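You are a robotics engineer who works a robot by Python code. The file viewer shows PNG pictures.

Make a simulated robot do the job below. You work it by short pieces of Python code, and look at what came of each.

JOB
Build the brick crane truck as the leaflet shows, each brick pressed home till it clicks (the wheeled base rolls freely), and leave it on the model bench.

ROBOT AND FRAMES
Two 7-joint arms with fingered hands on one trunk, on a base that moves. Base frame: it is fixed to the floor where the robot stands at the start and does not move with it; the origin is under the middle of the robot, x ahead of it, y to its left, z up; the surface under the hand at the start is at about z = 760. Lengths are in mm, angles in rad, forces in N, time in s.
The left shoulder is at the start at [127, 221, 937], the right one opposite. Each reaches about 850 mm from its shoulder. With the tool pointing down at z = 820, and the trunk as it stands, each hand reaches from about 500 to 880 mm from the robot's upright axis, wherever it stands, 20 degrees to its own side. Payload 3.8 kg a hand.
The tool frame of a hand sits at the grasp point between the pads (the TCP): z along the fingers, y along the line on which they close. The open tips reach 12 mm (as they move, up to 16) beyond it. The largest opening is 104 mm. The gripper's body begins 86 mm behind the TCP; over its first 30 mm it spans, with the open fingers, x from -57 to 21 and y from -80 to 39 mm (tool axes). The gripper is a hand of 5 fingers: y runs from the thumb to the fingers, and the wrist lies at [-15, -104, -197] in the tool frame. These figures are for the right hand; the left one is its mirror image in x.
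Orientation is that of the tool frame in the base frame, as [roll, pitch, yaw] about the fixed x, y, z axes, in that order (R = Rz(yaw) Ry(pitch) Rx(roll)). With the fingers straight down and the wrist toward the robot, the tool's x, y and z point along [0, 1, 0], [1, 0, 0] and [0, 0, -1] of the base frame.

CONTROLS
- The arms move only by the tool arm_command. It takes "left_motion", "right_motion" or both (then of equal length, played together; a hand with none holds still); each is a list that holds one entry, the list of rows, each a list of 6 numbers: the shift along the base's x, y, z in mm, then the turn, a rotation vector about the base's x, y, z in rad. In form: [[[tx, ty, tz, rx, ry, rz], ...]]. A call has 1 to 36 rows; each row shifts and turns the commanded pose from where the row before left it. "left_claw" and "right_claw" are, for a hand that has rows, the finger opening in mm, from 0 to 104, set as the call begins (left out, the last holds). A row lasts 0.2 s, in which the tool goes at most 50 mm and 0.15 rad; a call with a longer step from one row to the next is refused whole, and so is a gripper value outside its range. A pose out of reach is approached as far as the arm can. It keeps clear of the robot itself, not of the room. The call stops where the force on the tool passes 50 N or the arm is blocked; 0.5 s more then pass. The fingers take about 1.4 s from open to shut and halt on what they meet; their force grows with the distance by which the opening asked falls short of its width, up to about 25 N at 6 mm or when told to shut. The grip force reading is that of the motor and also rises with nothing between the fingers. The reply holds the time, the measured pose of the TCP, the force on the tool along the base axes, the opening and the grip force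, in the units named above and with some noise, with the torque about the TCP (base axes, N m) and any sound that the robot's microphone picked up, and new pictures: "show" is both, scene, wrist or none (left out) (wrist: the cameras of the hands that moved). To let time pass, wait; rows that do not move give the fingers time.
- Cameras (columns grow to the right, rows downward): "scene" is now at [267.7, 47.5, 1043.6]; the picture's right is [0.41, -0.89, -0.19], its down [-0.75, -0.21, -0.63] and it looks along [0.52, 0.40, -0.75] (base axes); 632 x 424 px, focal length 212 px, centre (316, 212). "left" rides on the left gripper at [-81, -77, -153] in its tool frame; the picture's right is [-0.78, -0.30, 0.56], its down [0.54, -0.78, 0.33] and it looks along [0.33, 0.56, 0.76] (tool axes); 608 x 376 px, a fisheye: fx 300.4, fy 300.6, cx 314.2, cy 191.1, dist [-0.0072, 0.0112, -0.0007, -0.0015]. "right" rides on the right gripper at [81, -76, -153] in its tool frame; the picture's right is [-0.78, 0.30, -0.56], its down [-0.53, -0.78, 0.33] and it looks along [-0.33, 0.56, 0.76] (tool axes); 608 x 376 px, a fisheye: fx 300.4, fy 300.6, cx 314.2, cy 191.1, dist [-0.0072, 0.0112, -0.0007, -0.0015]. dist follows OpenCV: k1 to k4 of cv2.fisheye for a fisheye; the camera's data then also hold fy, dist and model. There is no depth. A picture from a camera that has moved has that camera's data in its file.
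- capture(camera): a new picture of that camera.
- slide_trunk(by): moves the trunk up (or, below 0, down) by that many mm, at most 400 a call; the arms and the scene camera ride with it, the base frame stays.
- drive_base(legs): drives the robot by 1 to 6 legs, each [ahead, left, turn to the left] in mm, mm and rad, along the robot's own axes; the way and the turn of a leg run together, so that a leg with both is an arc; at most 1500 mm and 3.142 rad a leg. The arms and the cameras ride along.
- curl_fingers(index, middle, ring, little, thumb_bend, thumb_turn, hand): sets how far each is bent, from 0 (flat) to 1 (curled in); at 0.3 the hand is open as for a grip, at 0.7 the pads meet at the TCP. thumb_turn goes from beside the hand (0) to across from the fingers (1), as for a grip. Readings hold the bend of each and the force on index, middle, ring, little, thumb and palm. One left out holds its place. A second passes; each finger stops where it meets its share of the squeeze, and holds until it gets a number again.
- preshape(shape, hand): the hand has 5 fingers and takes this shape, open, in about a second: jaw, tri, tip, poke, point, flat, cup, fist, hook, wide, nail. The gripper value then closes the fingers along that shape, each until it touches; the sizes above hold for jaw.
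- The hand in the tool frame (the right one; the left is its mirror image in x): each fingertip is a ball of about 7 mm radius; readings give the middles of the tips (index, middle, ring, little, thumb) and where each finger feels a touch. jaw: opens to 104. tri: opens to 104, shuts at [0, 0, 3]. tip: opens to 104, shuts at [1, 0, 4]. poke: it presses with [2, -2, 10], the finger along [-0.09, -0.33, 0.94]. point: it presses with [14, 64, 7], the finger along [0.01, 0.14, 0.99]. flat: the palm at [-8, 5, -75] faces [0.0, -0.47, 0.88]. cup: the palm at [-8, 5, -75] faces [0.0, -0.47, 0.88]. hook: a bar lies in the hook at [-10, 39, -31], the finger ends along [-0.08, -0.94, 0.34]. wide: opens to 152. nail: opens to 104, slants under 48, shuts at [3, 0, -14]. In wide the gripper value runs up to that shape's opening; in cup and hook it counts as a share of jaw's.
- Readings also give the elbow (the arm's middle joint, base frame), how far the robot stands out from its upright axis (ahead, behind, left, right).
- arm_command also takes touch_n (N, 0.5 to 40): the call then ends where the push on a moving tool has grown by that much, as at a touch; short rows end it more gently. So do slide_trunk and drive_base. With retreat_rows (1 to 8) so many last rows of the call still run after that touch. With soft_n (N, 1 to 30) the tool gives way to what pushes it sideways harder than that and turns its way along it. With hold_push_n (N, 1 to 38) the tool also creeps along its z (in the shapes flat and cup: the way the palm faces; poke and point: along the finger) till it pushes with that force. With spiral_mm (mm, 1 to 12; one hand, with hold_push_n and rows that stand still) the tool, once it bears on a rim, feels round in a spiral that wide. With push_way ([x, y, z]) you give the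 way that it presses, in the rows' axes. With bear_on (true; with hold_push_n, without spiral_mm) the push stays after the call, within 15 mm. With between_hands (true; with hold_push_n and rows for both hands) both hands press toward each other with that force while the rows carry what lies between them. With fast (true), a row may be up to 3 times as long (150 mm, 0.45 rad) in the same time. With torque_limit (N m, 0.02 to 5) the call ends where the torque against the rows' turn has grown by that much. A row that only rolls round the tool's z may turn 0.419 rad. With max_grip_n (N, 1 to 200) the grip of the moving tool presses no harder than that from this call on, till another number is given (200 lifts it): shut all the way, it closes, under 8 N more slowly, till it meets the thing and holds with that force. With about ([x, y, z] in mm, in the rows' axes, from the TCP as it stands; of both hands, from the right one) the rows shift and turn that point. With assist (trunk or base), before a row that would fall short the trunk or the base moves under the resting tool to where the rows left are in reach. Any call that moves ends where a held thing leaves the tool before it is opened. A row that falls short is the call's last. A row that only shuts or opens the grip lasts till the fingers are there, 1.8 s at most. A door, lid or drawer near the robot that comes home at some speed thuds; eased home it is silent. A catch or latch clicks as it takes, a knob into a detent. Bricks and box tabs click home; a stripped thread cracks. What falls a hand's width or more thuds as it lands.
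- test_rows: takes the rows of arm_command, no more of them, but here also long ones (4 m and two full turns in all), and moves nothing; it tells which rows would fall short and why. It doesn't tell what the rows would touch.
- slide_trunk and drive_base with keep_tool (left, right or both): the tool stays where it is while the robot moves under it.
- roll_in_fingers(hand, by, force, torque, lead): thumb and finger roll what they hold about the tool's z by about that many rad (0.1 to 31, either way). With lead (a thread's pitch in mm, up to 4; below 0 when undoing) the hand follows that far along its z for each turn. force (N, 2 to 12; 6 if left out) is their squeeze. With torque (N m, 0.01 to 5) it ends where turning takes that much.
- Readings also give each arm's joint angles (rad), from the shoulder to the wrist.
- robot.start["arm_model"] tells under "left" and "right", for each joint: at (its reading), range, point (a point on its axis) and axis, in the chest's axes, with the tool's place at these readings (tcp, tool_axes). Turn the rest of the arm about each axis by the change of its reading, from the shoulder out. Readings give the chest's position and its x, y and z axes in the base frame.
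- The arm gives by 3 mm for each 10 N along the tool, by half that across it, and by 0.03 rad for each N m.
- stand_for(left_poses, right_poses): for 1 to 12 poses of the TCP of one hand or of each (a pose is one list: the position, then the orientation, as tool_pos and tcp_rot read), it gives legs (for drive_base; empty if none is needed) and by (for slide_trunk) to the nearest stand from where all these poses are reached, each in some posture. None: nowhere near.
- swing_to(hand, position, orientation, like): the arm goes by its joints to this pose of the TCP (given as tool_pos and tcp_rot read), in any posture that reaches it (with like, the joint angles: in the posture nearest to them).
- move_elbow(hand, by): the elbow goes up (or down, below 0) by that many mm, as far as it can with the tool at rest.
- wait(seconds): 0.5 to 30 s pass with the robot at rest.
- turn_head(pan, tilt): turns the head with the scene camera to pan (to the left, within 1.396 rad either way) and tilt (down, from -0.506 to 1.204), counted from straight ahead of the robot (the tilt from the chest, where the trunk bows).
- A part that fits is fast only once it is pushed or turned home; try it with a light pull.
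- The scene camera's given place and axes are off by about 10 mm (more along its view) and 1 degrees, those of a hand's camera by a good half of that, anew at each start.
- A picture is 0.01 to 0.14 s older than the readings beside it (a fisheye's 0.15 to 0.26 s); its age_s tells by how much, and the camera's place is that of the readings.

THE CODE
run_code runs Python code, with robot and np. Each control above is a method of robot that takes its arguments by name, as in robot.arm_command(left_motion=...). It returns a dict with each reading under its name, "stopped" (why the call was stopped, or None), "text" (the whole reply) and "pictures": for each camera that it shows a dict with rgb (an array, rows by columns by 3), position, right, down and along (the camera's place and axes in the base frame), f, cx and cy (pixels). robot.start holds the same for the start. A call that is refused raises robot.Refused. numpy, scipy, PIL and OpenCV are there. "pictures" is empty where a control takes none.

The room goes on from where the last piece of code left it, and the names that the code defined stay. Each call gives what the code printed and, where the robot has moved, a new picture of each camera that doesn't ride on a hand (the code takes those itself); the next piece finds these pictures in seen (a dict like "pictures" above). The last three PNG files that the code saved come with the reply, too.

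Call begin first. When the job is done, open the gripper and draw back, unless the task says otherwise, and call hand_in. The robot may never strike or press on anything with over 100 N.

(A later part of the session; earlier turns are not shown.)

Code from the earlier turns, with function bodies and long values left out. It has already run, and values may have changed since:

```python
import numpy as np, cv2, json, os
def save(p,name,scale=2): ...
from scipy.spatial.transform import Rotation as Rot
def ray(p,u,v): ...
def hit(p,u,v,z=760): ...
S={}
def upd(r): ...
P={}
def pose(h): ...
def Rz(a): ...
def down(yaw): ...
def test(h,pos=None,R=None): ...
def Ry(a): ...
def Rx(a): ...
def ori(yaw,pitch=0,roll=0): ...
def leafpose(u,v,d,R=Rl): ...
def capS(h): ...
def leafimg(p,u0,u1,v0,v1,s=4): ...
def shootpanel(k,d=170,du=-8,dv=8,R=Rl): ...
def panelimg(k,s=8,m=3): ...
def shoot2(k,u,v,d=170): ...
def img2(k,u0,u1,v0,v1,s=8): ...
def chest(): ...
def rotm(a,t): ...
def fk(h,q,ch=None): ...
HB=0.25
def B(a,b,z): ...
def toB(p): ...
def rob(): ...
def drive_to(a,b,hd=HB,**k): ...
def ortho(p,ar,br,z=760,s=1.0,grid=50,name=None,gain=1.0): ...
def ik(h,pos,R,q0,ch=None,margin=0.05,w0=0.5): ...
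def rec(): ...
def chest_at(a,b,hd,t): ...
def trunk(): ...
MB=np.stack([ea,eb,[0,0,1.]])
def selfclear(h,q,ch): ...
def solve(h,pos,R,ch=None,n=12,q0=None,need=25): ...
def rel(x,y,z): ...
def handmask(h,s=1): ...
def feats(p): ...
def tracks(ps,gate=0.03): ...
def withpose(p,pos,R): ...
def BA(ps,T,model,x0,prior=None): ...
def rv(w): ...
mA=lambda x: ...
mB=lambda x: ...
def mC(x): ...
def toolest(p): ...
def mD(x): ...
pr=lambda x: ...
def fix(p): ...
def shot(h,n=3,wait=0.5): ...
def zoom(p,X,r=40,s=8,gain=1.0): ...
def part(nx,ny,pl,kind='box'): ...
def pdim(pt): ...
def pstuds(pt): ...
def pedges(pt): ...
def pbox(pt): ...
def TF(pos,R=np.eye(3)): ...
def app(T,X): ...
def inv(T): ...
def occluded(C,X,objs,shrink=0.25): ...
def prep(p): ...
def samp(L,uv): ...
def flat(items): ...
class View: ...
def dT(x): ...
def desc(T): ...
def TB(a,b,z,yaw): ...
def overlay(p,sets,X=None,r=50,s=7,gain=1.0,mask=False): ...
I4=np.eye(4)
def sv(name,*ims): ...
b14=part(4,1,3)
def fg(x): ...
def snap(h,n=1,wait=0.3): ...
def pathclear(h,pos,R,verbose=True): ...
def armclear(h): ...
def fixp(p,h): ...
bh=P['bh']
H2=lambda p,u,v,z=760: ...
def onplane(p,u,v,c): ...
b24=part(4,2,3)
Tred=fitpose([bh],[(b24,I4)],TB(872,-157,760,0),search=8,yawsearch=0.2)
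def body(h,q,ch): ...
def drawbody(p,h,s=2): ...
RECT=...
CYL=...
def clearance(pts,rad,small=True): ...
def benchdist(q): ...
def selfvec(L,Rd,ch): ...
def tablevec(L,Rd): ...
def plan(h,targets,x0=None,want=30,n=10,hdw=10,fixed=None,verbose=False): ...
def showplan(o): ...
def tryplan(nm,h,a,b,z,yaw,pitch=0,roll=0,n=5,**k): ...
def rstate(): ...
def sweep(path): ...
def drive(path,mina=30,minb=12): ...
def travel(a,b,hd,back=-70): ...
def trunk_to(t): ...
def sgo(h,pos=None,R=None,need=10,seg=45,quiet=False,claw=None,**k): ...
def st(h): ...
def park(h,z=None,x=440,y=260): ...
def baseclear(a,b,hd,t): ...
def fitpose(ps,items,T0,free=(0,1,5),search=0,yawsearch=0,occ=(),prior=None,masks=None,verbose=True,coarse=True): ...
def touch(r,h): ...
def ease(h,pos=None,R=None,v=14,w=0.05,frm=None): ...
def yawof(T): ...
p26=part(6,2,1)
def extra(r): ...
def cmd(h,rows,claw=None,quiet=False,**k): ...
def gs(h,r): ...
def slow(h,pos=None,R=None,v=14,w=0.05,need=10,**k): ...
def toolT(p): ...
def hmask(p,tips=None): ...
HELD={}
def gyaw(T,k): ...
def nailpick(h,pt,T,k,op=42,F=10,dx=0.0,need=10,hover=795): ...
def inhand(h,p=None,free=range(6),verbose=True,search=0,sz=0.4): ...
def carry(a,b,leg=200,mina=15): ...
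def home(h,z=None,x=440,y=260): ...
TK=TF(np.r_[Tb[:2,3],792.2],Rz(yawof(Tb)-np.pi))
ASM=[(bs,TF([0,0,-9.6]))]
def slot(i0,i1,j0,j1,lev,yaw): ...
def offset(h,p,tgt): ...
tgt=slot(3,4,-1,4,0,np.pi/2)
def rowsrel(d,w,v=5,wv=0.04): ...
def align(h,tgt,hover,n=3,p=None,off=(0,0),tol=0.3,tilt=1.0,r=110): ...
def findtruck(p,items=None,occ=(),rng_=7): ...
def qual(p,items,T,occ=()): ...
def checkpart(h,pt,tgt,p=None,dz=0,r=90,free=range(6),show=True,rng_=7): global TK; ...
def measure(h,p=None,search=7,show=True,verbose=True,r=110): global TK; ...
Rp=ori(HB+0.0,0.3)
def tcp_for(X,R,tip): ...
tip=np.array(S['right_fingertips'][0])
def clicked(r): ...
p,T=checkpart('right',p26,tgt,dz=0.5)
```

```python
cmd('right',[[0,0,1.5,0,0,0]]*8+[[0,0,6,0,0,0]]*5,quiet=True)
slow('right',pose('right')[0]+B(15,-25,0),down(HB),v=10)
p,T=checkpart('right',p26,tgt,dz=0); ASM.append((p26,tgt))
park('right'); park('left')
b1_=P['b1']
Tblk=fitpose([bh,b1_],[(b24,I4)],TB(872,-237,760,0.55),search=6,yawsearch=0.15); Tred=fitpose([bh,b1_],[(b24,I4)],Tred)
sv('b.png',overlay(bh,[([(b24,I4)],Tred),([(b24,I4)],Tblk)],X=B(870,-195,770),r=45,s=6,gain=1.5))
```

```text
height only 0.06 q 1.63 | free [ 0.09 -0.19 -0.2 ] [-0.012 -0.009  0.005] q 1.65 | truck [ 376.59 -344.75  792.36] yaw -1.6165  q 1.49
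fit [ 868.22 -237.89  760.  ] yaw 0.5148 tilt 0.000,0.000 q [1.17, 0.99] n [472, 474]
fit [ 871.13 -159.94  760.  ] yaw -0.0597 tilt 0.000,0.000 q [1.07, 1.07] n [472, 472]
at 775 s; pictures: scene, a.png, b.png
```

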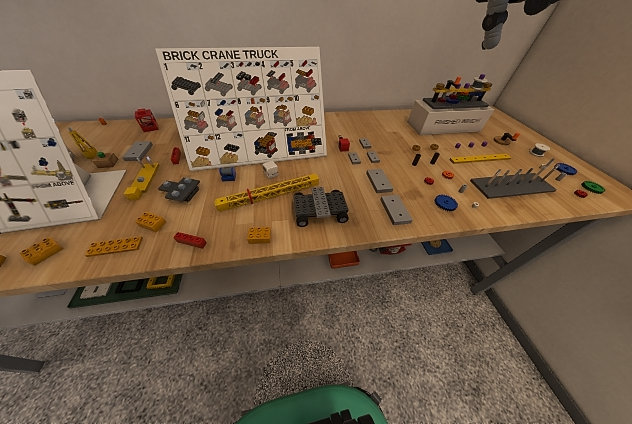

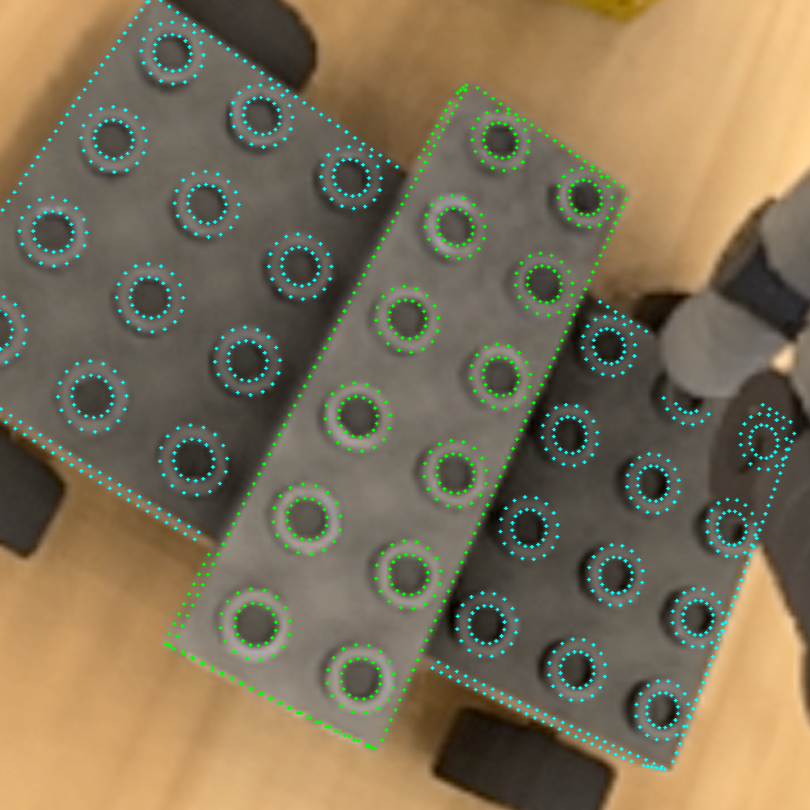

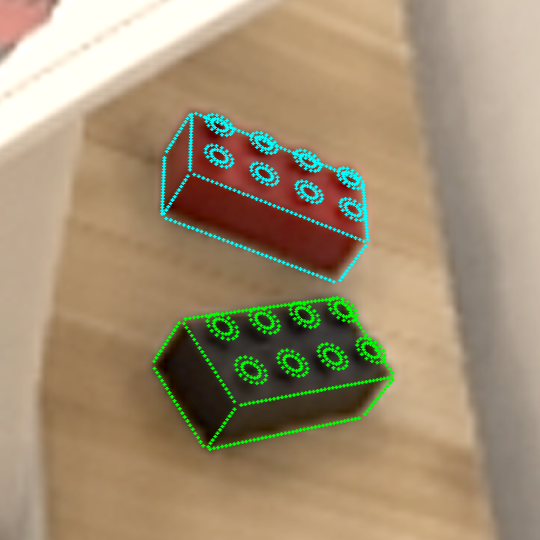

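```python
RECT[2]=(np.array([780,-72,760.]),np.array([12,-255,0.]),np.array([-72,-3,230.]))
for ro in(0.35,0.5,0.65):
    R=ori(HB+0.515,0,ro); tg=[(B(868,-238,775),R),(B(868,-245,810),R),(B(850,-500,830),R)]
    for hd in(1.2,1.45):
        o=plan('right',tg,n=3,want=40,fixed={2:hd}); print(ro,hd,end=''); showplan(o[0])
```

```text
0.35 1.2  cost 593 err 2.2 clear [(22, 29), (15, 29), (36, 27)] base 21 stand [  42.53 -630.61    1.2    10.01] q [ 1.93  1.35 -1.11  1.07  1.43 -1.1   0.49]
0.35 1.45  cost 2602 err 0.7 clear [(-18, 17), (-27, 18), (36, 27)] base 22 stand [  93.35 -352.05    1.45  362.76] q [ 2.85  2.35 -2.45  0.68  1.6  -0.67 -0.55]
0.5 1.2  cost 208 err 0.8 clear [(22, 27), (21, 27), (31, 27)] base 22 stand [  42.14 -607.26    1.2    10.02] q [ 2.66  1.47 -2.03  1.12  1.79 -0.93  0.43]
0.5 1.45  cost 188 err 0.9 clear [(22, 27), (21, 27), (31, 27)] base 22 stand [  82.68 -690.36    1.45   10.02] q [ 2.48  1.71 -1.69  1.19  1.56 -1.02  0.54]
0.65 1.2  cost 232 err 1.4 clear [(19, 27), (19, 27), (28, 27)] base 28 stand [  38.21 -512.94    1.2    43.2 ] q [ 2.43  1.69 -1.93  1.15  2.03 -0.87  0.18]
0.65 1.45  cost 246 err 1.4 clear [(19, 27), (19, 27), (28, 27)] base 22 stand [  85.61 -606.94    1.45  174.63] q [ 0.85  1.58 -1.29  0.97 -0.13  0.41  2.75]
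at 775 s; pictures: none, as the robot has not moved
```

```python
CYL['kit']=(400,-880,110,835)
Rk=ori(HB+0.515,0,0.5); tg=[(B(868,-238,775),Rk),(B(868,-245,810),Rk),(B(850,-500,830),Rk)]
o=plan('right',tg,n=4,want=35,fixed={2:1.3,3:90,0:50}); showplan(o[0]); showplan(o[1])
upd(robot.preshape(shape='tip',hand='right')); print(S['right_fingertips'])
bb=float(o[0][4][1])
drive([(-170,-230,0.02),(-170,-230,1.3),(-170,bb,1.3),(50,bb,1.3)],minb=10)
upd(robot.turn_head(pan=-0.9,tilt=0.4)); st('right')
sgo('right',B(680,-560,1080),down(HB+1.0),claw=84)
trunk_to(90); st('right')
sgo('right',B(800,-520,900),Rk)
sgo('right',B(850,-420,850),Rk)
p=shot('right'); P['k1']=p; save(p,'a.png')
```

```text
cost 115 err 0.5 clear [(22, 27), (21, 27), (31, 27)] base 30 stand [  50.   -579.15    1.3    90.  ] q [ 0.24  1.35  0.3   1.09  1.58 -0.88  0.32]
  cost 116 err 0.7 clear [(22, 27), (21, 27), (31, 27)] base 27 stand [  50.   -651.49    1.3    90.  ] q [ 1.83  1.37 -1.64  0.89  1.95 -0.69  0.31]
[[0.3, 56.2, 3.0], [-8.6, -3.8, -46.9], [-25.0, -6.5, -55.1], [-37.0, -9.0, -62.0], [0.8, -56.6, 2.8]]
stand [  45.97 -572.99    1.29  150.  ] sweep 30 151
right [ 418.51 -221.11 1129.7 ] yaw 1.7024 tilt -0.003,-0.001 clear (152, 5) F [0.2, 0.0, 0.5] open 92.5 grip 0.1 q [ 1.78  1.17 -0.64  1.98  1.66 -1.81  0.41]
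right [ 682.01 -561.38 1081.5 ] yaw 1.0002 tilt -0.002,0.001 clear (148, 31) F [1.7, 0.5, -0.5] open 86.4 grip 0.1 q [ 1.89  2.39 -0.91  1.82  1.86 -1.64 -0.18]
right [ 679.76 -560.91 1021.9 ] yaw 0.9992 tilt 0.003,-0.005 clear (112, 5) F [0.2, -0.5, 0.2] open 86.4 grip 0.0 q [ 1.91  2.48 -0.87  1.79  1.96 -1.62 -0.25]
right [ 800.85 -520.    899.7 ] yaw 0.5158 tilt 0.497,0.008 clear (58, 5) F [-0.3, -0.5, 0.6] open 86.4 grip 0.0 q [ 2.18  2.31 -1.36  1.48  1.82 -1.32  0.1 ]
right [ 848.64 -420.53  849.1 ] yaw 0.5134 tilt 0.497,0.002 clear (20, 29) F [0.0, -0.9, 0.1] open 86.4 grip 0.0 q [ 2.21  2.07 -1.58  1.35  1.79 -1.1   0.15]
at 796 s; pictures: scene, a.png
```

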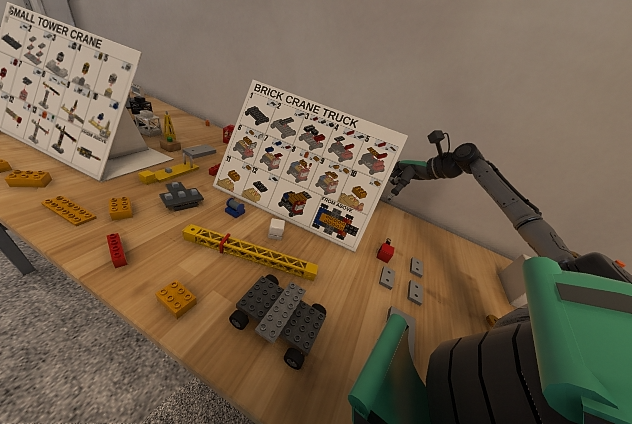

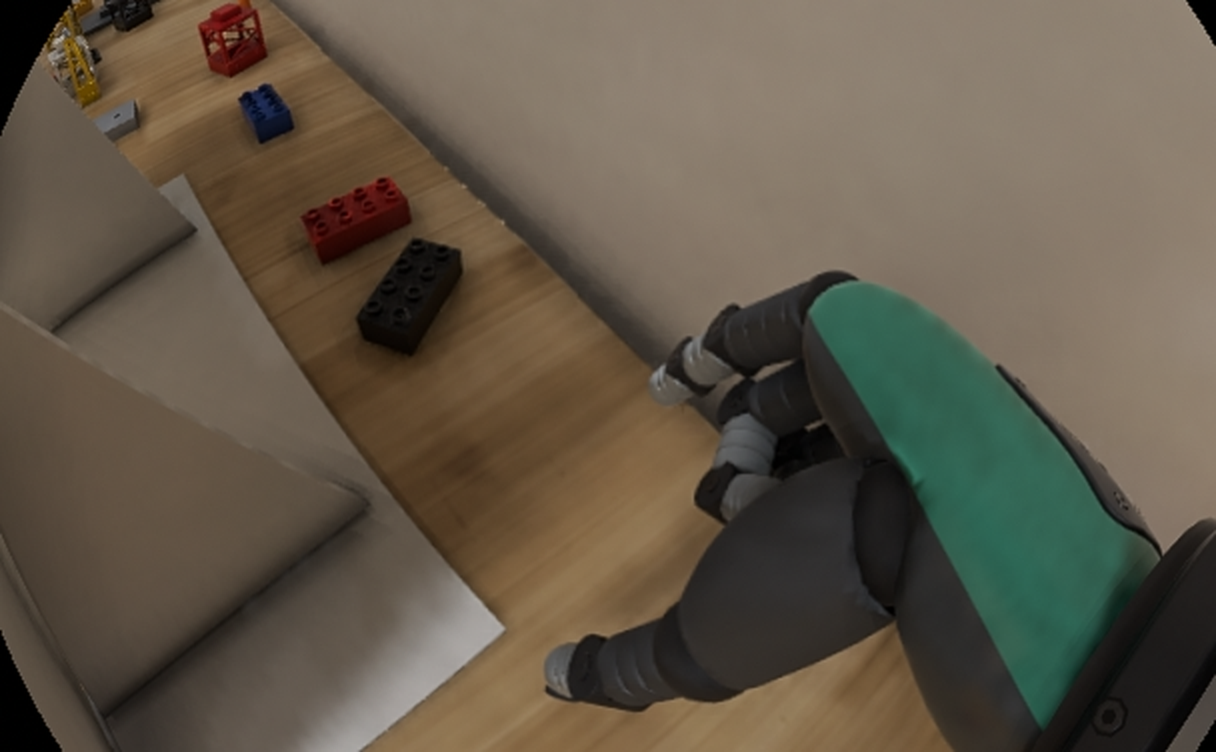

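```python
Tblk=fitpose([p],[(b24,I4)],Tblk,search=3); Tred=fitpose([p],[(b24,I4)],Tred,search=3)
Rk=ori(yawof(Tblk),0,0.5)
sgo('right',B(862,-400,815),Rk,quiet=True)
sgo('right',B(866,-270,808),Rk)
p=shot('right'); P['k2']=p; Tblk=fitpose([p],[(b24,I4)],Tblk); Tred=fitpose([p],[(b24,I4)],Tred); print(S['right_fingertips'])
sv('a.png',overlay(p,[([(b24,I4)],Tblk),([(b24,I4)],Tred)],r=110,s=4,gain=1.6))
print(test('right',Tblk[:3,3]+[0,0,15],Rk)['text'][:300],pathclear('right',Tblk[:3,3]+[0,0,15],Rk))
```

```text
fit [ 869.07 -237.97  760.  ] yaw 0.5411 tilt 0.000,0.000 q [1.39] n [472]
fit [ 871.98 -158.77  760.  ] yaw -0.0681 tilt 0.000,0.000 q [1.65] n [472]
right [ 865.09 -269.2   807.8 ] yaw 0.5380 tilt 0.499,-0.002 clear (21, 29) F [-0.6, 0.5, 1.1] open 86.4 grip 0.1 q [ 2.16  1.7  -1.81  1.14  1.89 -0.83  0.24]
fit [ 869.11 -238.37  760.  ] yaw 0.5380 tilt 0.000,0.000 q [1.36] n [472]
fit [ 871.91 -158.99  760.  ] yaw -0.0626 tilt 0.000,0.000 q [1.55] n [472]
[[0.9, 48.5, 4.0], [-8.6, -3.8, -46.9], [-25.0, -6.5, -55.1], [-37.0, -7.5, -61.9], [-0.1, -51.0, 3.7]]
every row is in reach
right fingertips at the last pose, as now bent (base frame): [[932.0, 19.0, 772.0], [918.0, -41.0, 813.0], [929.0, -56.0, 812.0], [938.0, -66.0, 812.0], [863.0, -52.0, 773.0]] (19, 27, np.float64(0.0))
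at 799 s; pictures: scene, a.png
```

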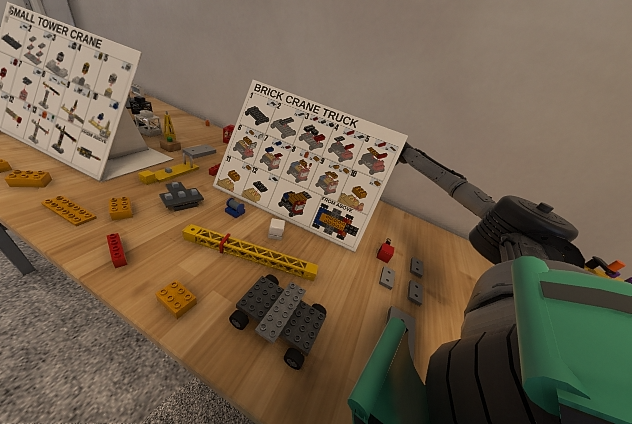

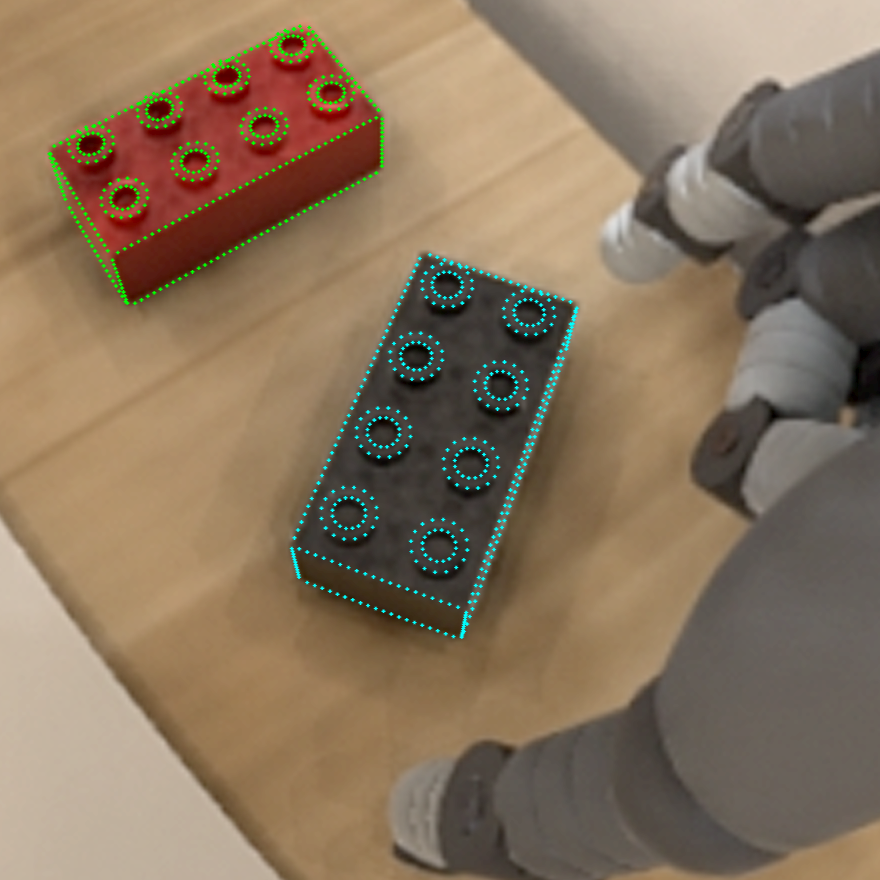

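```python
Rk=ori(yawof(Tblk),0,0.5); g=Tblk[:3,3]+[0,0,11]-Rk@[0.3,-0.5,3.8]
slow('right',g+Rk@[0,0,-25],Rk,v=10,claw=80)
r=slow('right',g,Rk,v=5,touch_n=3); gs('right',r)
r=cmd('right',[[0]*6]*6,claw=45,max_grip_n=10)
p=shot('right'); HELD['right']=(b24,inv(toolT(p))@Tblk); inhand('right',p,free=(0,1,5))
slow('right',pose('right')[0]+[0,0,12],v=3); inhand('right'); st('right')
slow('right',B(864,-400,790),v=12); p,T=inhand('right'); st('right')
sv('a.png',overlay(p,[([(b24,I4)],T)],r=110,s=4,gain=1.6))
```

```text
t802.7 [ 871.1 -240.2  774.8] F[0.5,-0.3,0.4] M[-0.01,-0.02,0.01] open 81.9 ff[0.0,0.0,0.1] touchNone 
t804.7 [ 871.1 -240.3  774.8] F[0.0,0.09,-0.05] M[-0.03,0.02,0.01] open 59.1 ff[9.6,0.0,9.6] touch [[0.4,31.4,3.1],-,[-0.5,-32.7,3.5]] 
in hand [-5.08 -0.85 13.97] change [-0.34 -0.12  0.  ] [-0.     0.    -0.006] q 1.12 | world [ 868.89 -238.65  760.  ] yaw 0.5321 tilt 0.000,0.000
in hand [-5.34 -0.8  13.98] change [ 0.06 -0.23 -0.13] [-0.013 -0.001 -0.002] q 1.19 | world [ 868.3  -238.58  772.07] yaw 0.5305 tilt -0.013,-0.001
right [ 870.14 -240.55  787.3 ] yaw 0.5384 tilt 0.501,0.004 clear (18, 27) F [0.7, 1.2, 0.2] open 59.4 grip 10.5 q [ 2.1   1.59 -1.86  1.05  2.   -0.75  0.21]
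in hand [-5.38 -0.93 13.99] change [-0.14 -0.03 -0.03] [0.01  0.001 0.013] q 1.37 | world [ 860.7  -397.33  775.76] yaw 0.5436 tilt -0.002,0.001
right [ 861.87 -398.62  790.9 ] yaw 0.5384 tilt 0.501,0.004 clear (19, 27) F [-0.1, -0.3, -0.4] open 59.4 grip 10.8 q [ 2.1   1.99 -1.72  1.23  2.   -0.91  0.01]
at 814 s; pictures: scene, a.png
```

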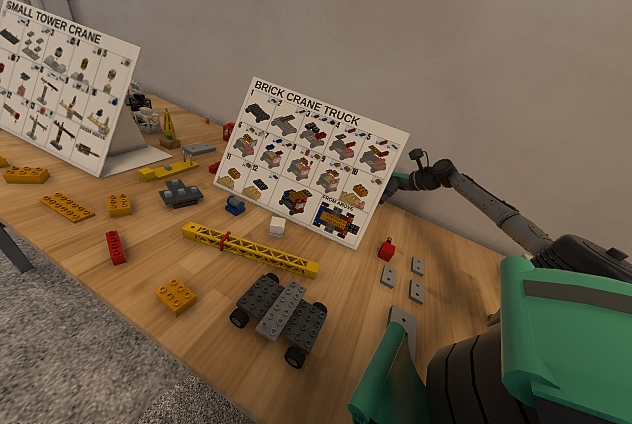

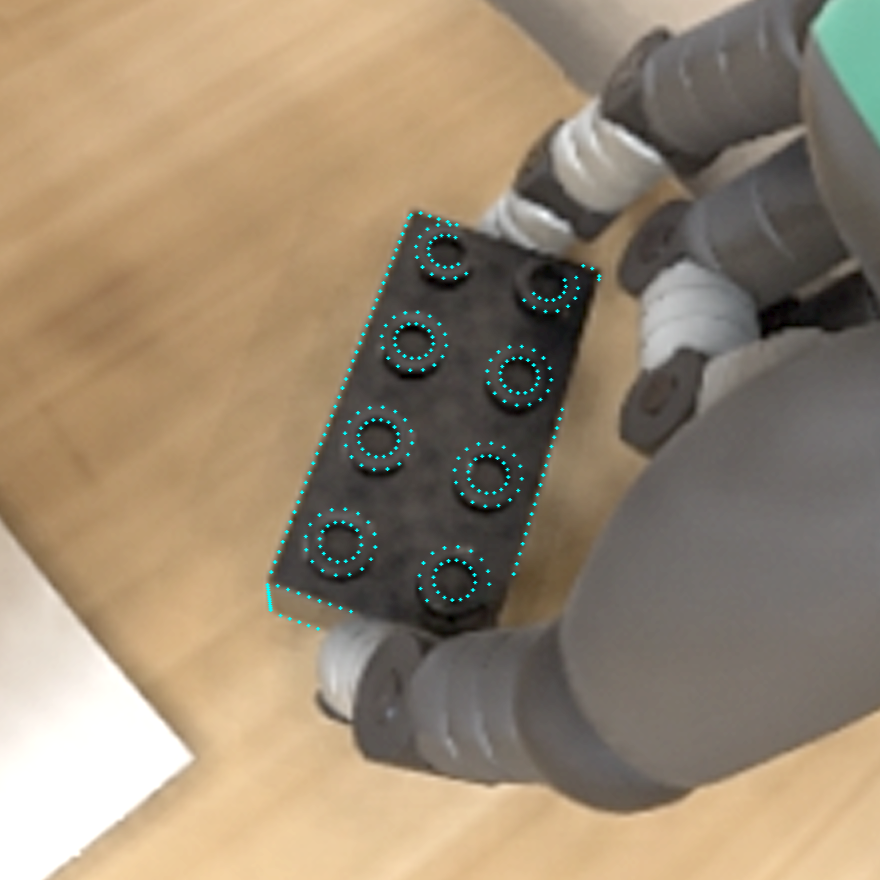

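```python
slow('right',B(850,-480,795),v=12); slow('right',B(850,-480,825),v=8); st('right')
a0,b0,h0,_=rstate(); print(sweep([(a0-380,b0,h0)]))
carry(a0-380,b0); inhand('right'); st('right')
def putdown(h,a,b,R=None,op=None,v=12):
    p,T=inhand(h,verbose=False); Tt=HELD[h][1]; R=pose(h)[1] if R is None else R
    tcp=B(a,b,760)-R@Tt[:3,3]
    slow(h,[tcp[0],tcp[1],pose(h)[0][2]],R,v=v); slow(h,tcp+[0,0,5],R,v=8)
    cmd(h,[[0,0,-1,0,0,0]]*7,touch_n=1.8,quiet=True)
    pt=HELD.pop(h)[0]; T=TF(*pose(h))@Tt; T=TF(np.r_[T[:2,3],760],Rz(yawof(T)))
    cmd(h,[[0]*6]*6,claw=op or S[h+'_opening']+18,quiet=True)
    slow(h,pose(h)[0]+[0,0,40],v=10)
    p=shot(h); return fitpose([p],[(pt,I4)],T,search=3)
Tblk=putdown('right',470,-455); save(shot('right'),'a.png',1.5)
```

```text
right [ 849.82 -480.59  825.4 ] yaw 0.5384 tilt 0.501,0.004 clear (29, 27) F [-0.4, 0.0, 0.1] open 59.2 grip 10.7 q [ 2.09  2.15 -1.57  1.26  2.   -1.09 -0.07]
(48, 32)
stand [-334.26 -573.02    1.29   85.  ]
in hand [-4.86 -0.96 14.01] change [-0.02  0.47  0.23] [-0.005  0.011 -0.022] q 1.6 | world [ 465.56 -478.38  810.96] yaw 0.5161 tilt -0.007,0.012
right [ 468.5  -480.03  825.  ] yaw 0.5329 tilt 0.504,0.005 clear (60, 33) F [-0.7, -1.2, -0.3] open 59.7 grip 9.8 q [ 2.09  2.15 -1.56  1.26  2.   -1.09 -0.07]
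fit [ 467.83 -455.03  760.  ] yaw 0.5320 tilt 0.000,0.000 q [1.54] n [372]
at 835 s; pictures: scene, a.png
```

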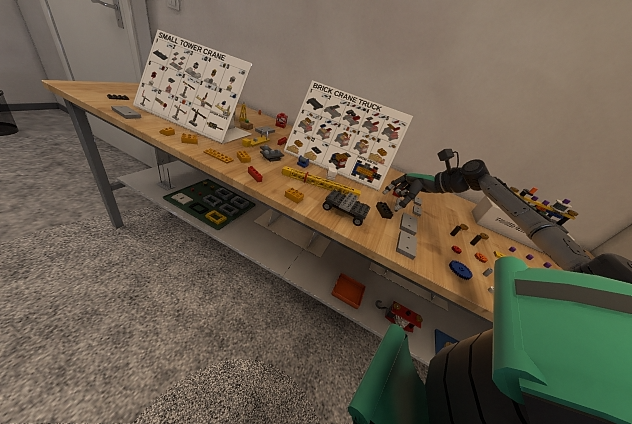

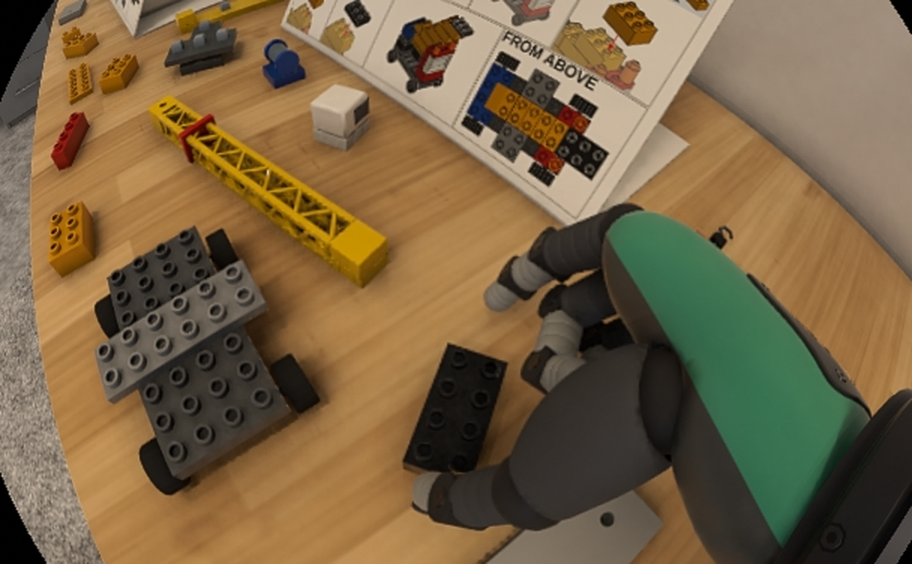

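```python
trunk_to(300); sgo('right',B(330,-400,1130),down(HB+1.0),quiet=True); park('right'); park('left'); st('right'); st('left')
b2_=P['b2']; Tblu=fitpose([b1_,b2_],[(b24,I4)],TF(hit(b2_,1007/2,62/2,779)*[1,1,0]+[0,0,760],Rz(HB+1.45)),search=6,yawsearch=0.3)
Tr2=fitpose([b1_,P['f1']],[(b14,I4)],TB(675,52,760,0.05),search=6,yawsearch=0.15)
CYL['cabR']=(882,172,36,830); CYL['cjib']=(620,117,22,805); CYL['cjib2']=(520,117,22,795); CYL['ballast']=(720,170,45,775)
for nm,T,k,pt in(('red',Tred,-1,0.0),('red',Tred,-1,0.15),('red',Tred,-1,0.25)):
    R=ori(gyaw(T,k),pt); c=T[:3,3]+[0,0,15]; tg=[(c,R),(c+[0,0,35],R),(B(870,50,830),R)]
    for hd in(-1.25,-1.5):
        o=plan('left',tg,n=3,want=35,fixed={2:hd}); print(nm,pt,hd,end=''); showplan(o[0])
```

```text
right [  36.89 -218.11 1238.7 ] yaw 1.6894 tilt 0.009,0.007 clear (429, 5) F [0.0, 0.3, -0.3] open 76.9 grip 0.1 q [ 1.56  1.22 -0.83  1.96  1.6  -1.59  0.34]
left [-465.71  -79.35 1240.5 ] yaw 0.8942 tilt -0.005,0.003 clear (927, 0) F [0.4, -0.7, 0.3] open 42.2 grip 0.1 q [-0.02  2.04  0.52  1.98  2.04 -1.1   0.22]
fit [867.57  28.45 760.  ] yaw 1.5423 tilt 0.000,0.000 q [1.06, 1.33] n [472, 472]
fit [667.18  52.7  760.  ] yaw 0.0903 tilt 0.000,0.000 q [1.42, 0.86] n [315, 314]
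red 0.0 -1.25  cost 774 err 2.1 clear [(29, 13), (21, 13), (-8, 4)] base 19 stand [ 65.8  131.35  -1.25  14.05] q [ 2.36  1.47 -1.56  0.84  1.95 -1.45 -1.  ]
red 0.0 -1.5  cost 335 err 1.7 clear [(6, 14), (22, 15), (34, 5)] base 20 stand [108.76 155.61  -1.5  187.59] q [ 1.93  1.57 -2.34  0.78  2.72 -0.92 -1.38]
red 0.15 -1.25  cost 48 err 0.2 clear [(31, 29), (31, 14), (34, 5)] base 22 stand [ 62.28 104.17  -1.25  16.68] q [ 0.98  1.65 -0.37  0.88 -0.88  1.34  2.  ]
red 0.15 -1.5  cost 95 err 0.9 clear [(31, 13), (24, 13), (26, 5)] base 22 stand [104.53  85.73  -1.5   10.  ] q [ 1.97  2.09 -1.31  1.06  2.27 -1.41 -1.16]
red 0.25 -1.25  cost 243 err 1.5 clear [(34, 25), (34, 25), (9, 5)] base 21 stand [62.27 72.81 -1.25 10.  ] q [ 1.64  1.73 -1.03  0.92  2.4  -1.34 -1.22]
red 0.25 -1.5  cost 35 err 0.3 clear [(27, 14), (33, 15), (37, 35)] base 22 stand [106.48 148.61  -1.5  178.89] q [ 1.56  1.63 -2.1   0.79  0.07  0.94  1.41]
at 843 s; pictures: scene
```

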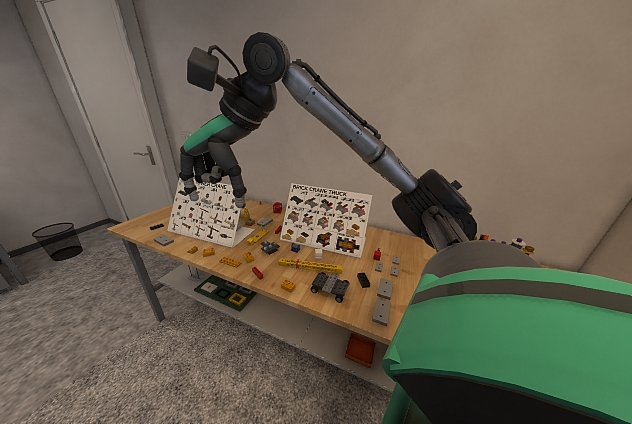

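```python
R=ori(gyaw(Tred,-1),0.16); c=Tred[:3,3]+[0,0,16]; tg=[(c,R),(c+B(0,20,25),R),(B(875,-20,830),R)]
res=[]
for hd,t in((-1.5,160),(-1.5,220),(-1.35,190),(-1.57,260)):
    o=plan('left',tg,n=5,want=40,fixed={2:hd,3:t}); print(hd,t,end=''); showplan(o[0]); x=o[0][4]; res.append(x)
    print('    elbow',toB(fk('left',x[4:11],chest_at(x[0],x[1],HB+x[2],x[3]))[2][3]).round())
```

```text
-1.5 160  cost 220 err 0.4 clear [(27, 13), (29, 5), (33, 5)] base 21 stand [105.97 117.26  -1.5  160.  ] q [-0.09  1.02  0.97  0.92  1.55 -1.36 -1.23]
    elbow [591. 101. 944.]
-1.5 220  cost 273 err 1.2 clear [(18, 14), (33, 5), (36, 25)] base 21 stand [106.73 124.3   -1.5  220.  ] q [-0.25  1.36  0.02  0.68  2.65 -0.97 -1.56]
    elbow [ 616.  105. 1074.]
-1.35 190  cost 647 err 2.1 clear [(10, 14), (18, 14), (36, 25)] base 20 stand [ 78.66  92.81  -1.35 190.  ] q [ 0.5   1.26 -0.25  0.54  2.18 -1.16 -1.47]
    elbow [ 590.   85. 1027.]
-1.57 260  cost 245 err 1.8 clear [(17, 14), (35, 15), (36, 25)] base 20 stand [115.13  36.    -1.57 260.  ] q [ 0.49  1.55 -1.87  0.7   0.83  1.08  1.02]
    elbow [ 628.   -7. 1149.]
at 843 s; pictures: none, as the robot has not moved
```

```python
def ev(nm,R,c,c2,hds=(-1.2,-1.5)):
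    for hd in hds:
        o=plan('left',[(c,R),(c2,R)],n=4,want=50,fixed={2:hd}); x=o[0][4]; print(nm,hd,end=''); showplan(o[0])
        print('      elbow',toB(fk('left',x[4:11],chest_at(x[0],x[1],HB+x[2],x[3]))[2][3]).round())
ev('drag -1.3',ori(HB-1.3,0.8),B(872,-149,790),B(872,-50,795))
ev('drag -1.1',ori(HB-1.1,0.8),B(872,-149,790),B(872,-50,795))
ev('hook -1.3',ori(HB-1.3,0.6),B(872,-186,775),B(872,-80,775))
ev('ends',ori(HB-0.3,0,-0.9),B(872,-152,775),B(872,-50,810))
```

```text
drag -1.3 -1.2  cost 986 err 4.1 clear [(30, 29), (5, 22)] base 22 stand [ 49.68 -99.85  -1.2   98.91] q [ 2.59  2.12 -2.09  0.9   2.74 -1.2  -1.67]
      elbow [505.  65. 907.]
drag -1.3 -1.5  cost 931 err 4.0 clear [(29, 29), (5, 22)] base 22 stand [105.85 138.32  -1.5  202.18] q [ 0.06  1.61 -1.24  1.04  1.56  1.16  0.57]
      elbow [ 623.  109. 1106.]
drag -1.1 -1.2  cost 436 err 2.0 clear [(13, 29), (28, 23)] base 22 stand [  49.35 -100.42   -1.2   189.57] q [-0.4   0.91  0.75  0.89  2.74 -0.93 -1.84]
      elbow [478.  76. 959.]
drag -1.1 -1.5  cost 428 err 1.9 clear [(13, 29), (28, 23)] base 73 stand [ 49.36 -46.    -1.5  107.46] q [ 2.02  2.38 -2.05  1.06  0.24  0.93  1.19]
      elbow [483.  77. 972.]
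hook -1.3 -1.2  cost 1166 err 3.4 clear [(-16, 29), (29, 22)] base 22 stand [ 50.58 -70.03  -1.2  138.44] q [-0.4   1.12  0.74  0.92  2.59 -1.   -1.59]
      elbow [522.  76. 949.]
hook -1.3 -1.5  cost 885 err 2.9 clear [(-17, 29), (30, 22)] base 21 stand [107.39 163.14  -1.5  191.24] q [ 0.38  1.64 -1.27  1.07  1.24  0.77  0.71]
      elbow [ 625.  127. 1104.]
ends -1.2  cost 643 err 3.0 clear [(27, 16), (35, 28)] base 22 stand [ 49.65 -93.13  -1.2  178.29] q [-0.54  1.11  0.65  0.87  2.54 -0.82 -0.41]
      elbow [510.  77. 995.]
ends -1.5  cost 640 err 3.0 clear [(27, 16), (35, 28)] base 27 stand [ 94.41 -70.58  -1.5  183.83] q [ 2.07  2.39 -2.16  1.06 -0.34  0.76  2.59]
      elbow [ 522.   79. 1026.]
at 843 s; pictures: none, as the robot has not moved
```

```python
k1=P['k1']; print('gusset feet',toB(hit(k1,367/2,505/2,762)).round(),toB(hit(k1,105/2,714/2,762)).round(),toB(hit(k1,196/2,230/2,762)).round(),toB(hit(k1,52/2,331/2,762)).round())
o=toB(k1['position']); d=MB@ray(k1,2/2,302/2); print('gusset edge',o+d*(-326-o[1])/d[1])
# gussets as narrow strips along their back edges plus a sheet
RECT=RECT[:2]+[(np.array([790,-326,760.]),np.array([-72,0,230.]),np.array([-90,0,-28.])),(np.array([778,-75,760.]),np.array([-72,0,230.]),np.array([-90,0,-28.])),
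   (np.array([600,512,760.]),np.array([-60,0,230.]),np.array([-90,0,-23.])),(np.array([606,260,760.]),np.array([-60,0,230.]),np.array([-90,0,-23.]))]
def evr(nm,R,c,c2,hds=(1.25,1.5)):
    for hd in hds:
        o=plan('right',[(c,R),(c2,R)],n=3,want=40,fixed={2:hd}); x=o[0][4]; print(nm,hd,end=''); showplan(o[0])
for yw,ro in((0.25,0.8),(0.25,0.95),(0.1,0.95)):
    R=ori(HB+yw,0,ro); evr(f'ends {yw} {ro}',R,B(872,-163,772)-R@[0,0,4],B(875,-260,790))
for yw,pt,ro in((1.5,0.16,0),(1.0,0.6,0.4),(0.8,0.5,0.6)):
    R=ori(HB+yw,pt,ro); evr(f'other {yw} {pt} {ro}',R,B(872,-167 if pt>0.3 else -159,790 if pt>0.3 else 776),B(872,-260,790))
```

```text
gusset feet [ 788. -326.  762.] [ 615. -334.  762.] [778. -73. 762.] [650. -80. 762.]
gusset edge [ 735.8   -326.     943.202]
ends 0.25 0.8 1.25  cost 321 err 1.5 clear [(25, 16), (26, 28)] base 22 stand [  48.79 -634.89    1.25   10.02] q [ 2.18  1.43 -1.61  1.13  1.65 -0.65  0.94]
ends 0.25 0.8 1.5  cost 1529 err 2.0 clear [(-20, 16), (26, 28)] base 22 stand [  97.22 -481.99    1.5   325.78] q [ 0.13  0.86  0.29  0.45  2.1  -0.48 -0.43]
ends 0.25 0.95 1.25  cost 576 err 3.3 clear [(27, 28), (24, 28)] base 22 stand [  48.13 -641.17    1.25   10.01] q [ 2.18  1.45 -1.68  1.14  1.84 -0.51  0.87]
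ends 0.25 0.95 1.5  cost 640 err 3.3 clear [(25, 16), (24, 28)] base 22 stand [  92.43 -645.67    1.5   156.21] q [ 0.14  1.2   0.08  0.96  1.85 -0.32  0.52]
ends 0.1 0.95 1.25  cost 1005 err 4.6 clear [(4, 22), (32, 28)] base 22 stand [  48.86 -628.49    1.25   28.71] q [ 1.02  1.42 -0.46  1.25  1.31 -0.54  1.29]
ends 0.1 0.95 1.5  cost 1723 err 7.7 clear [(-3, 16), (32, 28)] base 70 stand [  43.84 -576.42    1.5   125.39] q [ 2.48  1.84 -2.44  1.08  2.17 -0.21  0.5 ]
other 1.5 0.16 0 1.25  cost 1537 err 1.0 clear [(-20, 15), (20, 29)] base 22 stand [  53.25 -484.75    1.25  131.15] q [ 1.73  1.17 -1.9   0.45  2.74 -1.01 -1.33]
other 1.5 0.16 0 1.5  cost 2369 err 1.0 clear [(-23, 15), (-20, 16)] base 22 stand [ 105.04 -224.84    1.5   233.62] q [ 1.99  2.11 -2.34  0.83  2.74 -1.04 -1.75]
other 1.0 0.6 0.4 1.25  cost 317 err 0.9 clear [(-1, 29), (23, 27)] base 22 stand [  50.01 -577.35    1.25   66.2 ] q [ 1.53  1.44 -1.33  0.93 -0.14  0.59  1.98]
other 1.0 0.6 0.4 1.5  cost 318 err 0.9 clear [(-1, 29), (23, 27)] base 22 stand [  92.1  -564.13    1.5    97.92] q [ 2.62  2.04 -2.2   1.15  2.5  -0.62 -0.99]
other 0.8 0.5 0.6 1.25  cost 280 err 1.1 clear [(12, 29), (18, 27)] base 22 stand [  50.57 -555.05    1.25   82.1 ] q [ 0.61  1.22 -0.02  0.95  2.25 -0.67 -0.64]
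other 0.8 0.5 0.6 1.5  cost 297 err 1.1 clear [(12, 29), (18, 27)] base 22 stand [  91.92 -663.16    1.5   150.  ] q [ 0.83  1.34 -0.99  0.69  0.28  0.52  1.83]
at 843 s; pictures: none, as the robot has not moved
```

```python
Rr=ori(HB+0.24,0,0.8); g=B(872,-159,772)-Rr@[0,0,4]
o=plan('right',[(g,Rr),(g+B(0,-30,25),Rr),(B(865,-400,800),Rr)],n=4,want=35,fixed={2:1.33,3:50}); showplan(o[0]); showplan(o[1])
home('left')
x=o[0][4]; a0,b0,h0,_=rstate()
drive([(a0,-640,1.33),(62,-640,1.33)],minb=10)
trunk_to(200)
sgo('right',B(680,-580,1130),down(HB+1.0),claw=86)
trunk_to(60); st('right')
sgo('right',B(800,-520,900),ori(HB+0.5,0,0.55))
sgo('right',B(865,-420,820),ori(HB+0.45,0,0.7))
sgo('right',B(872,-260,800),ori(HB+0.3,0,0.8))
p=shot('right'); Tred=fitpose([p],[(b24,I4)],Tred); save(p,'a.png')
print(test('right',g,Rr)['text'][:300],pathclear('right',g,Rr))
```

```text
cost 228 err 1.6 clear [(21, 16), (25, 17), (31, 28)] base 21 stand [  63.13 -598.11    1.33   50.  ] q [ 0.24  1.34  0.38  1.25  1.4  -0.7   0.92]
  cost 252 err 1.6 clear [(17, 16), (24, 17), (31, 28)] base 21 stand [  61.15 -667.69    1.33   50.  ] q [ 1.71  1.39 -1.32  1.03  1.61 -0.54  0.96]
left [-463.86  -77.76 1170.  ] yaw 0.8942 tilt -0.004,-0.005 clear (928, 0) F [0.3, 0.1, 0.5] open 42.2 grip 0.0 q [ 1.23  1.31 -0.68  2.11  1.51 -1.44  0.35]
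Traceback (most recent call last):
  File "code97", line 6, in <module>
    drive([(a0,-640,1.33),(62,-640,1.33)],minb=10)
    ~~~~~^^^^^^^^^^^^^^^^^^^^^^^^^^^^^^^^^^^^^^^^^
  File "code39", line 27, in drive
    if r['stopped']: raise RuntimeError(r['stopped'])
                     ^^^^^^^^^^^^^^^^^^^^^^^^^^^^^^^^
RuntimeError: stopped in leg 1: the robot was blocked (the scanner: something stands in the base's way); the commanded pose is now the measured one
at 855 s; pictures: scene
```

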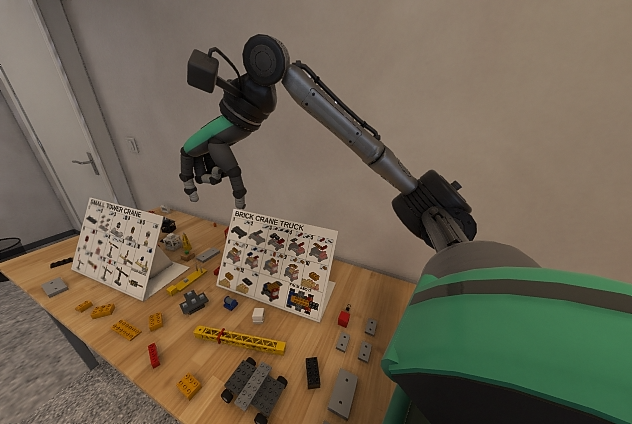

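```python
a0,b0,h0,_=rstate(); print(np.round(rstate(),2),baseclear(a0,b0,HB+h0,trunk()).min())
for bb in(b0,-600):
  for t in(20,60):
    o=plan('right',[(g,Rr),(g+B(0,-30,25),Rr),(B(865,-400,800),Rr)],n=3,want=35,fixed={0:a0,1:bb,2:h0,3:t}); showplan(o[0])
```

```text
[  53.71 -644.11    1.31  303.  ] 26.124072035130666
  cost 226 err 1.6 clear [(23, 22), (29, 17), (27, 5)] base 26 stand [  53.71 -644.11    1.31   20.  ] q [ 1.21  1.43 -0.53  1.13  1.47 -0.72  0.95]
  cost 280 err 1.8 clear [(17, 16), (25, 17), (31, 28)] base 26 stand [  53.71 -644.11    1.31   60.  ] q [ 1.04  1.27 -0.41  1.02  1.37 -0.68  0.88]
  cost 218 err 1.6 clear [(22, 16), (26, 17), (31, 28)] base 27 stand [  53.71 -600.      1.31   20.  ] q [ 0.14  1.46  0.52  1.24  1.52 -0.72  0.92]
  cost 293 err 1.8 clear [(17, 16), (23, 17), (31, 28)] base 27 stand [  53.71 -600.      1.31   60.  ] q [ 0.56  1.31  0.06  1.16  1.4  -0.69  0.86]
at 855 s; pictures: none, as the robot has not moved
```

```python
trunk_to(200)
sgo('right',B(680,-580,1130),down(HB+1.0),claw=86)
trunk_to(55); st('right')
sgo('right',B(800,-520,900),ori(HB+0.5,0,0.55))
sgo('right',B(865,-420,820),ori(HB+0.45,0,0.7))
sgo('right',B(872,-260,800),ori(HB+0.3,0,0.8))
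p=shot('right'); Tred=fitpose([p],[(b24,I4)],Tred); save(p,'a.png')
print(test('right',g,Rr)['text'][:300],pathclear('right',g,Rr))
```

```text
right [ 678.96 -580.21 1129.8 ] yaw 0.9982 tilt 0.003,0.007 clear (191, 31) F [0.5, -0.9, -0.2] open 86.8 grip 0.1 q [ 1.66  2.38 -0.92  1.89  1.89 -1.47 -0.06]
right [ 679.46 -581.89  984.5 ] yaw 0.9952 tilt 0.001,0.003 clear (89, 5) F [-0.3, -0.9, 0.4] open 86.8 grip 0.1 q [ 1.89  2.51 -0.84  1.84  2.01 -1.56 -0.18]
right [ 799.24 -520.21  899.8 ] yaw 0.4985 tilt 0.551,0.001 clear (40, 5) F [0.6, 0.1, 0.8] open 86.8 grip 0.0 q [ 2.08  2.28 -1.25  1.54  1.92 -1.26  0.25]
right [ 864.23 -420.9   819.4 ] yaw 0.4469 tilt 0.704,-0.003 clear (20, 27) F [0.4, 0.5, -0.6] open 86.8 grip 0.1 q [ 2.18  2.03 -1.59  1.3   2.02 -0.94  0.22]
right [ 870.57 -260.69  801.  ] yaw 0.2966 tilt 0.803,-0.002 clear (26, 27) F [0.9, 0.0, 0.4] open 86.8 grip 0.1 q [ 2.02  1.72 -1.65  1.26  1.89 -0.57  0.67]
fit [ 871.37 -158.99  760.  ] yaw -0.0638 tilt 0.000,0.000 q [1.62] n [472]
every row is in reach
right fingertips at the last pose, as now bent (base frame): [[928.0, 87.0, 772.0], [901.0, 24.0, 801.0], [906.0, 7.0, 795.0], [911.0, -4.0, 792.0], [839.0, 39.0, 773.0]] (9, 16, np.float64(0.0))
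at 873 s; pictures: scene, a.png
```

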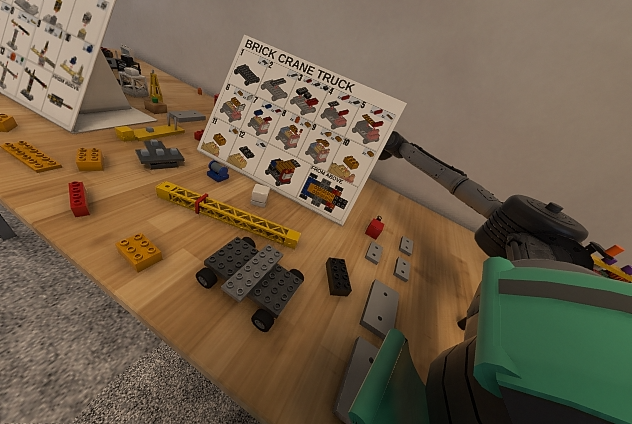

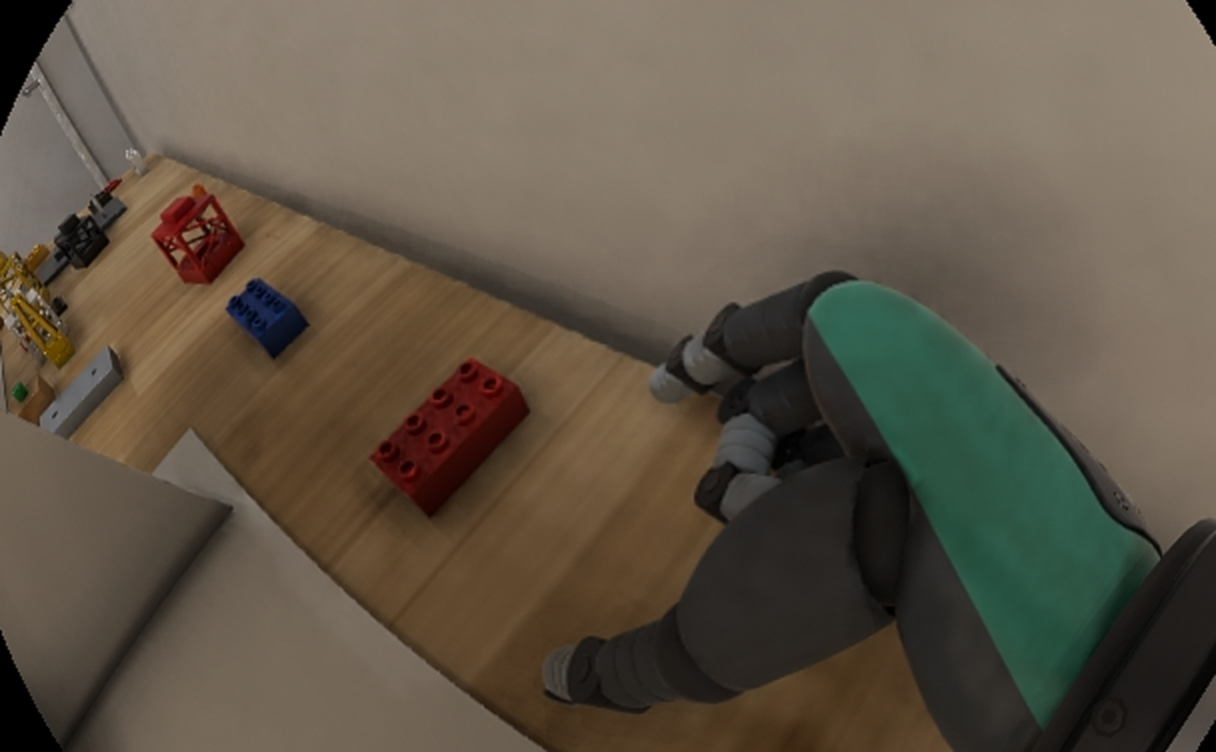

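```python
print(toB(S['right_elbow']))
r=upd(robot.move_elbow(hand='right',by=-50)); print(toB(S['right_elbow']),r['stopped'],extra(r)); st('right')
Rr=ori(HB+0.25,0,0.85); g=Tred[:3,3]+B(0,-1.5,11.5)-Rr@[0.3,-0.5,3.8]
print(pathclear('right',g,Rr))
sgo('right',g+B(0,-25,18),Rr,claw=92,seg=30)
print(pathclear('right',g,Rr),toB(S['right_elbow']))
```

```text
[ 579.248 -667.974  942.3  ]
[ 577.399 -664.302  904.   ] None []
right [ 871.91 -259.48  801.  ] yaw 0.2976 tilt 0.801,-0.003 clear (25, 27) F [0.5, 0.4, 0.3] open 86.8 grip 0.2 q [ 2.75  1.77 -2.19  1.27  1.67 -0.7   0.72]
(13, 16, np.float64(0.0))
right [ 871.4  -187.93  792.3 ] yaw 0.2524 tilt 0.849,0.001 clear (27, 17) F [0.0, 0.2, -0.4] open 93.4 grip 0.0 q [ 2.62  1.52 -2.34  1.15  1.86 -0.46  0.84]
(14, 16, np.float64(0.0)) [ 588.087 -612.744  945.8  ]
at 877 s; pictures: scene
```

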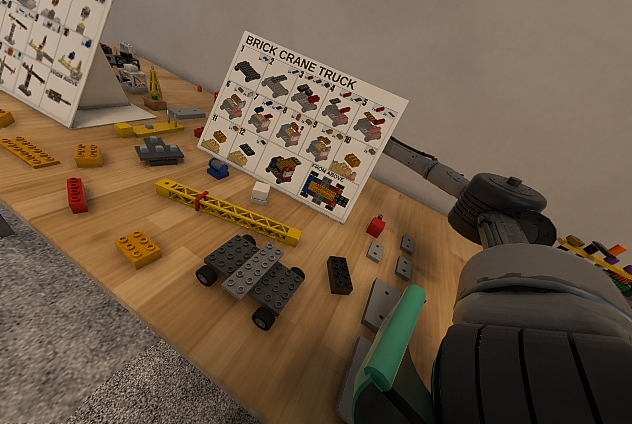

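```python
r=slow('right',g,Rr,v=4,touch_n=3,need=8); gs('right',r); st('right')
r=cmd('right',[[0]*6]*7,claw=45,max_grip_n=8)
p=shot('right'); HELD['right']=(b24,inv(toolT(p))@Tred); p,T=inhand('right',p,free=(0,1,5),search=3)
sv('a.png',overlay(p,[([(b24,I4)],T)],r=110,s=4,gain=1.4))
slow('right',pose('right')[0]+B(0,-25,6),v=3,need=8); p,T=inhand('right'); st('right')
sv('b.png',overlay(p,[([(b24,I4)],T)],r=110,s=4,gain=1.4))
```

```text
t879.9 [ 871.4 -163.   773. ] F[-0.5,0.2,-0.3] M[-0.02,0.03,-0.01] open 93.4 ff[0.0,0.1,0.1] touchNone 
right [ 871.35 -163.04  773.  ] yaw 0.2524 tilt 0.849,0.001 clear (17, 16) F [-0.5, 0.2, -0.3] open 93.4 grip 0.0 q [ 2.48  1.42 -2.31  1.08  2.02 -0.38  0.78]
t882.4 [ 871.4 -162.9  773.1] F[0.03,-0.05,0.01] M[0.01,-0.01,0.0] open 61.0 ff[6.9,0.1,6.8] touch [[1.6,31.2,4.4],-,[-1.3,-35.2,0.0]] 
in hand [-7.16 -0.67 11.71] change [-1.11 -0.4  -0.  ] [-0.    -0.     0.062] q 1.43 | world [ 870.23 -159.32  760.  ] yaw -0.0017 tilt -0.000,0.000
in hand [-6.65 -0.6  11.75] change [-0.03  0.37  0.36] [ 0.001  0.006 -0.014] q 1.49 | world [ 870.21 -182.92  767.68] yaw -0.0157 tilt 0.001,0.005
right [ 871.81 -187.52  780.1 ] yaw 0.2528 tilt 0.849,-0.000 clear (28, 23) F [0.1, -0.2, 0.3] open 61.8 grip 8.0 q [ 2.57  1.53 -2.28  1.16  1.86 -0.45  0.84]
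at 886 s; pictures: scene, a.png, b.png
```

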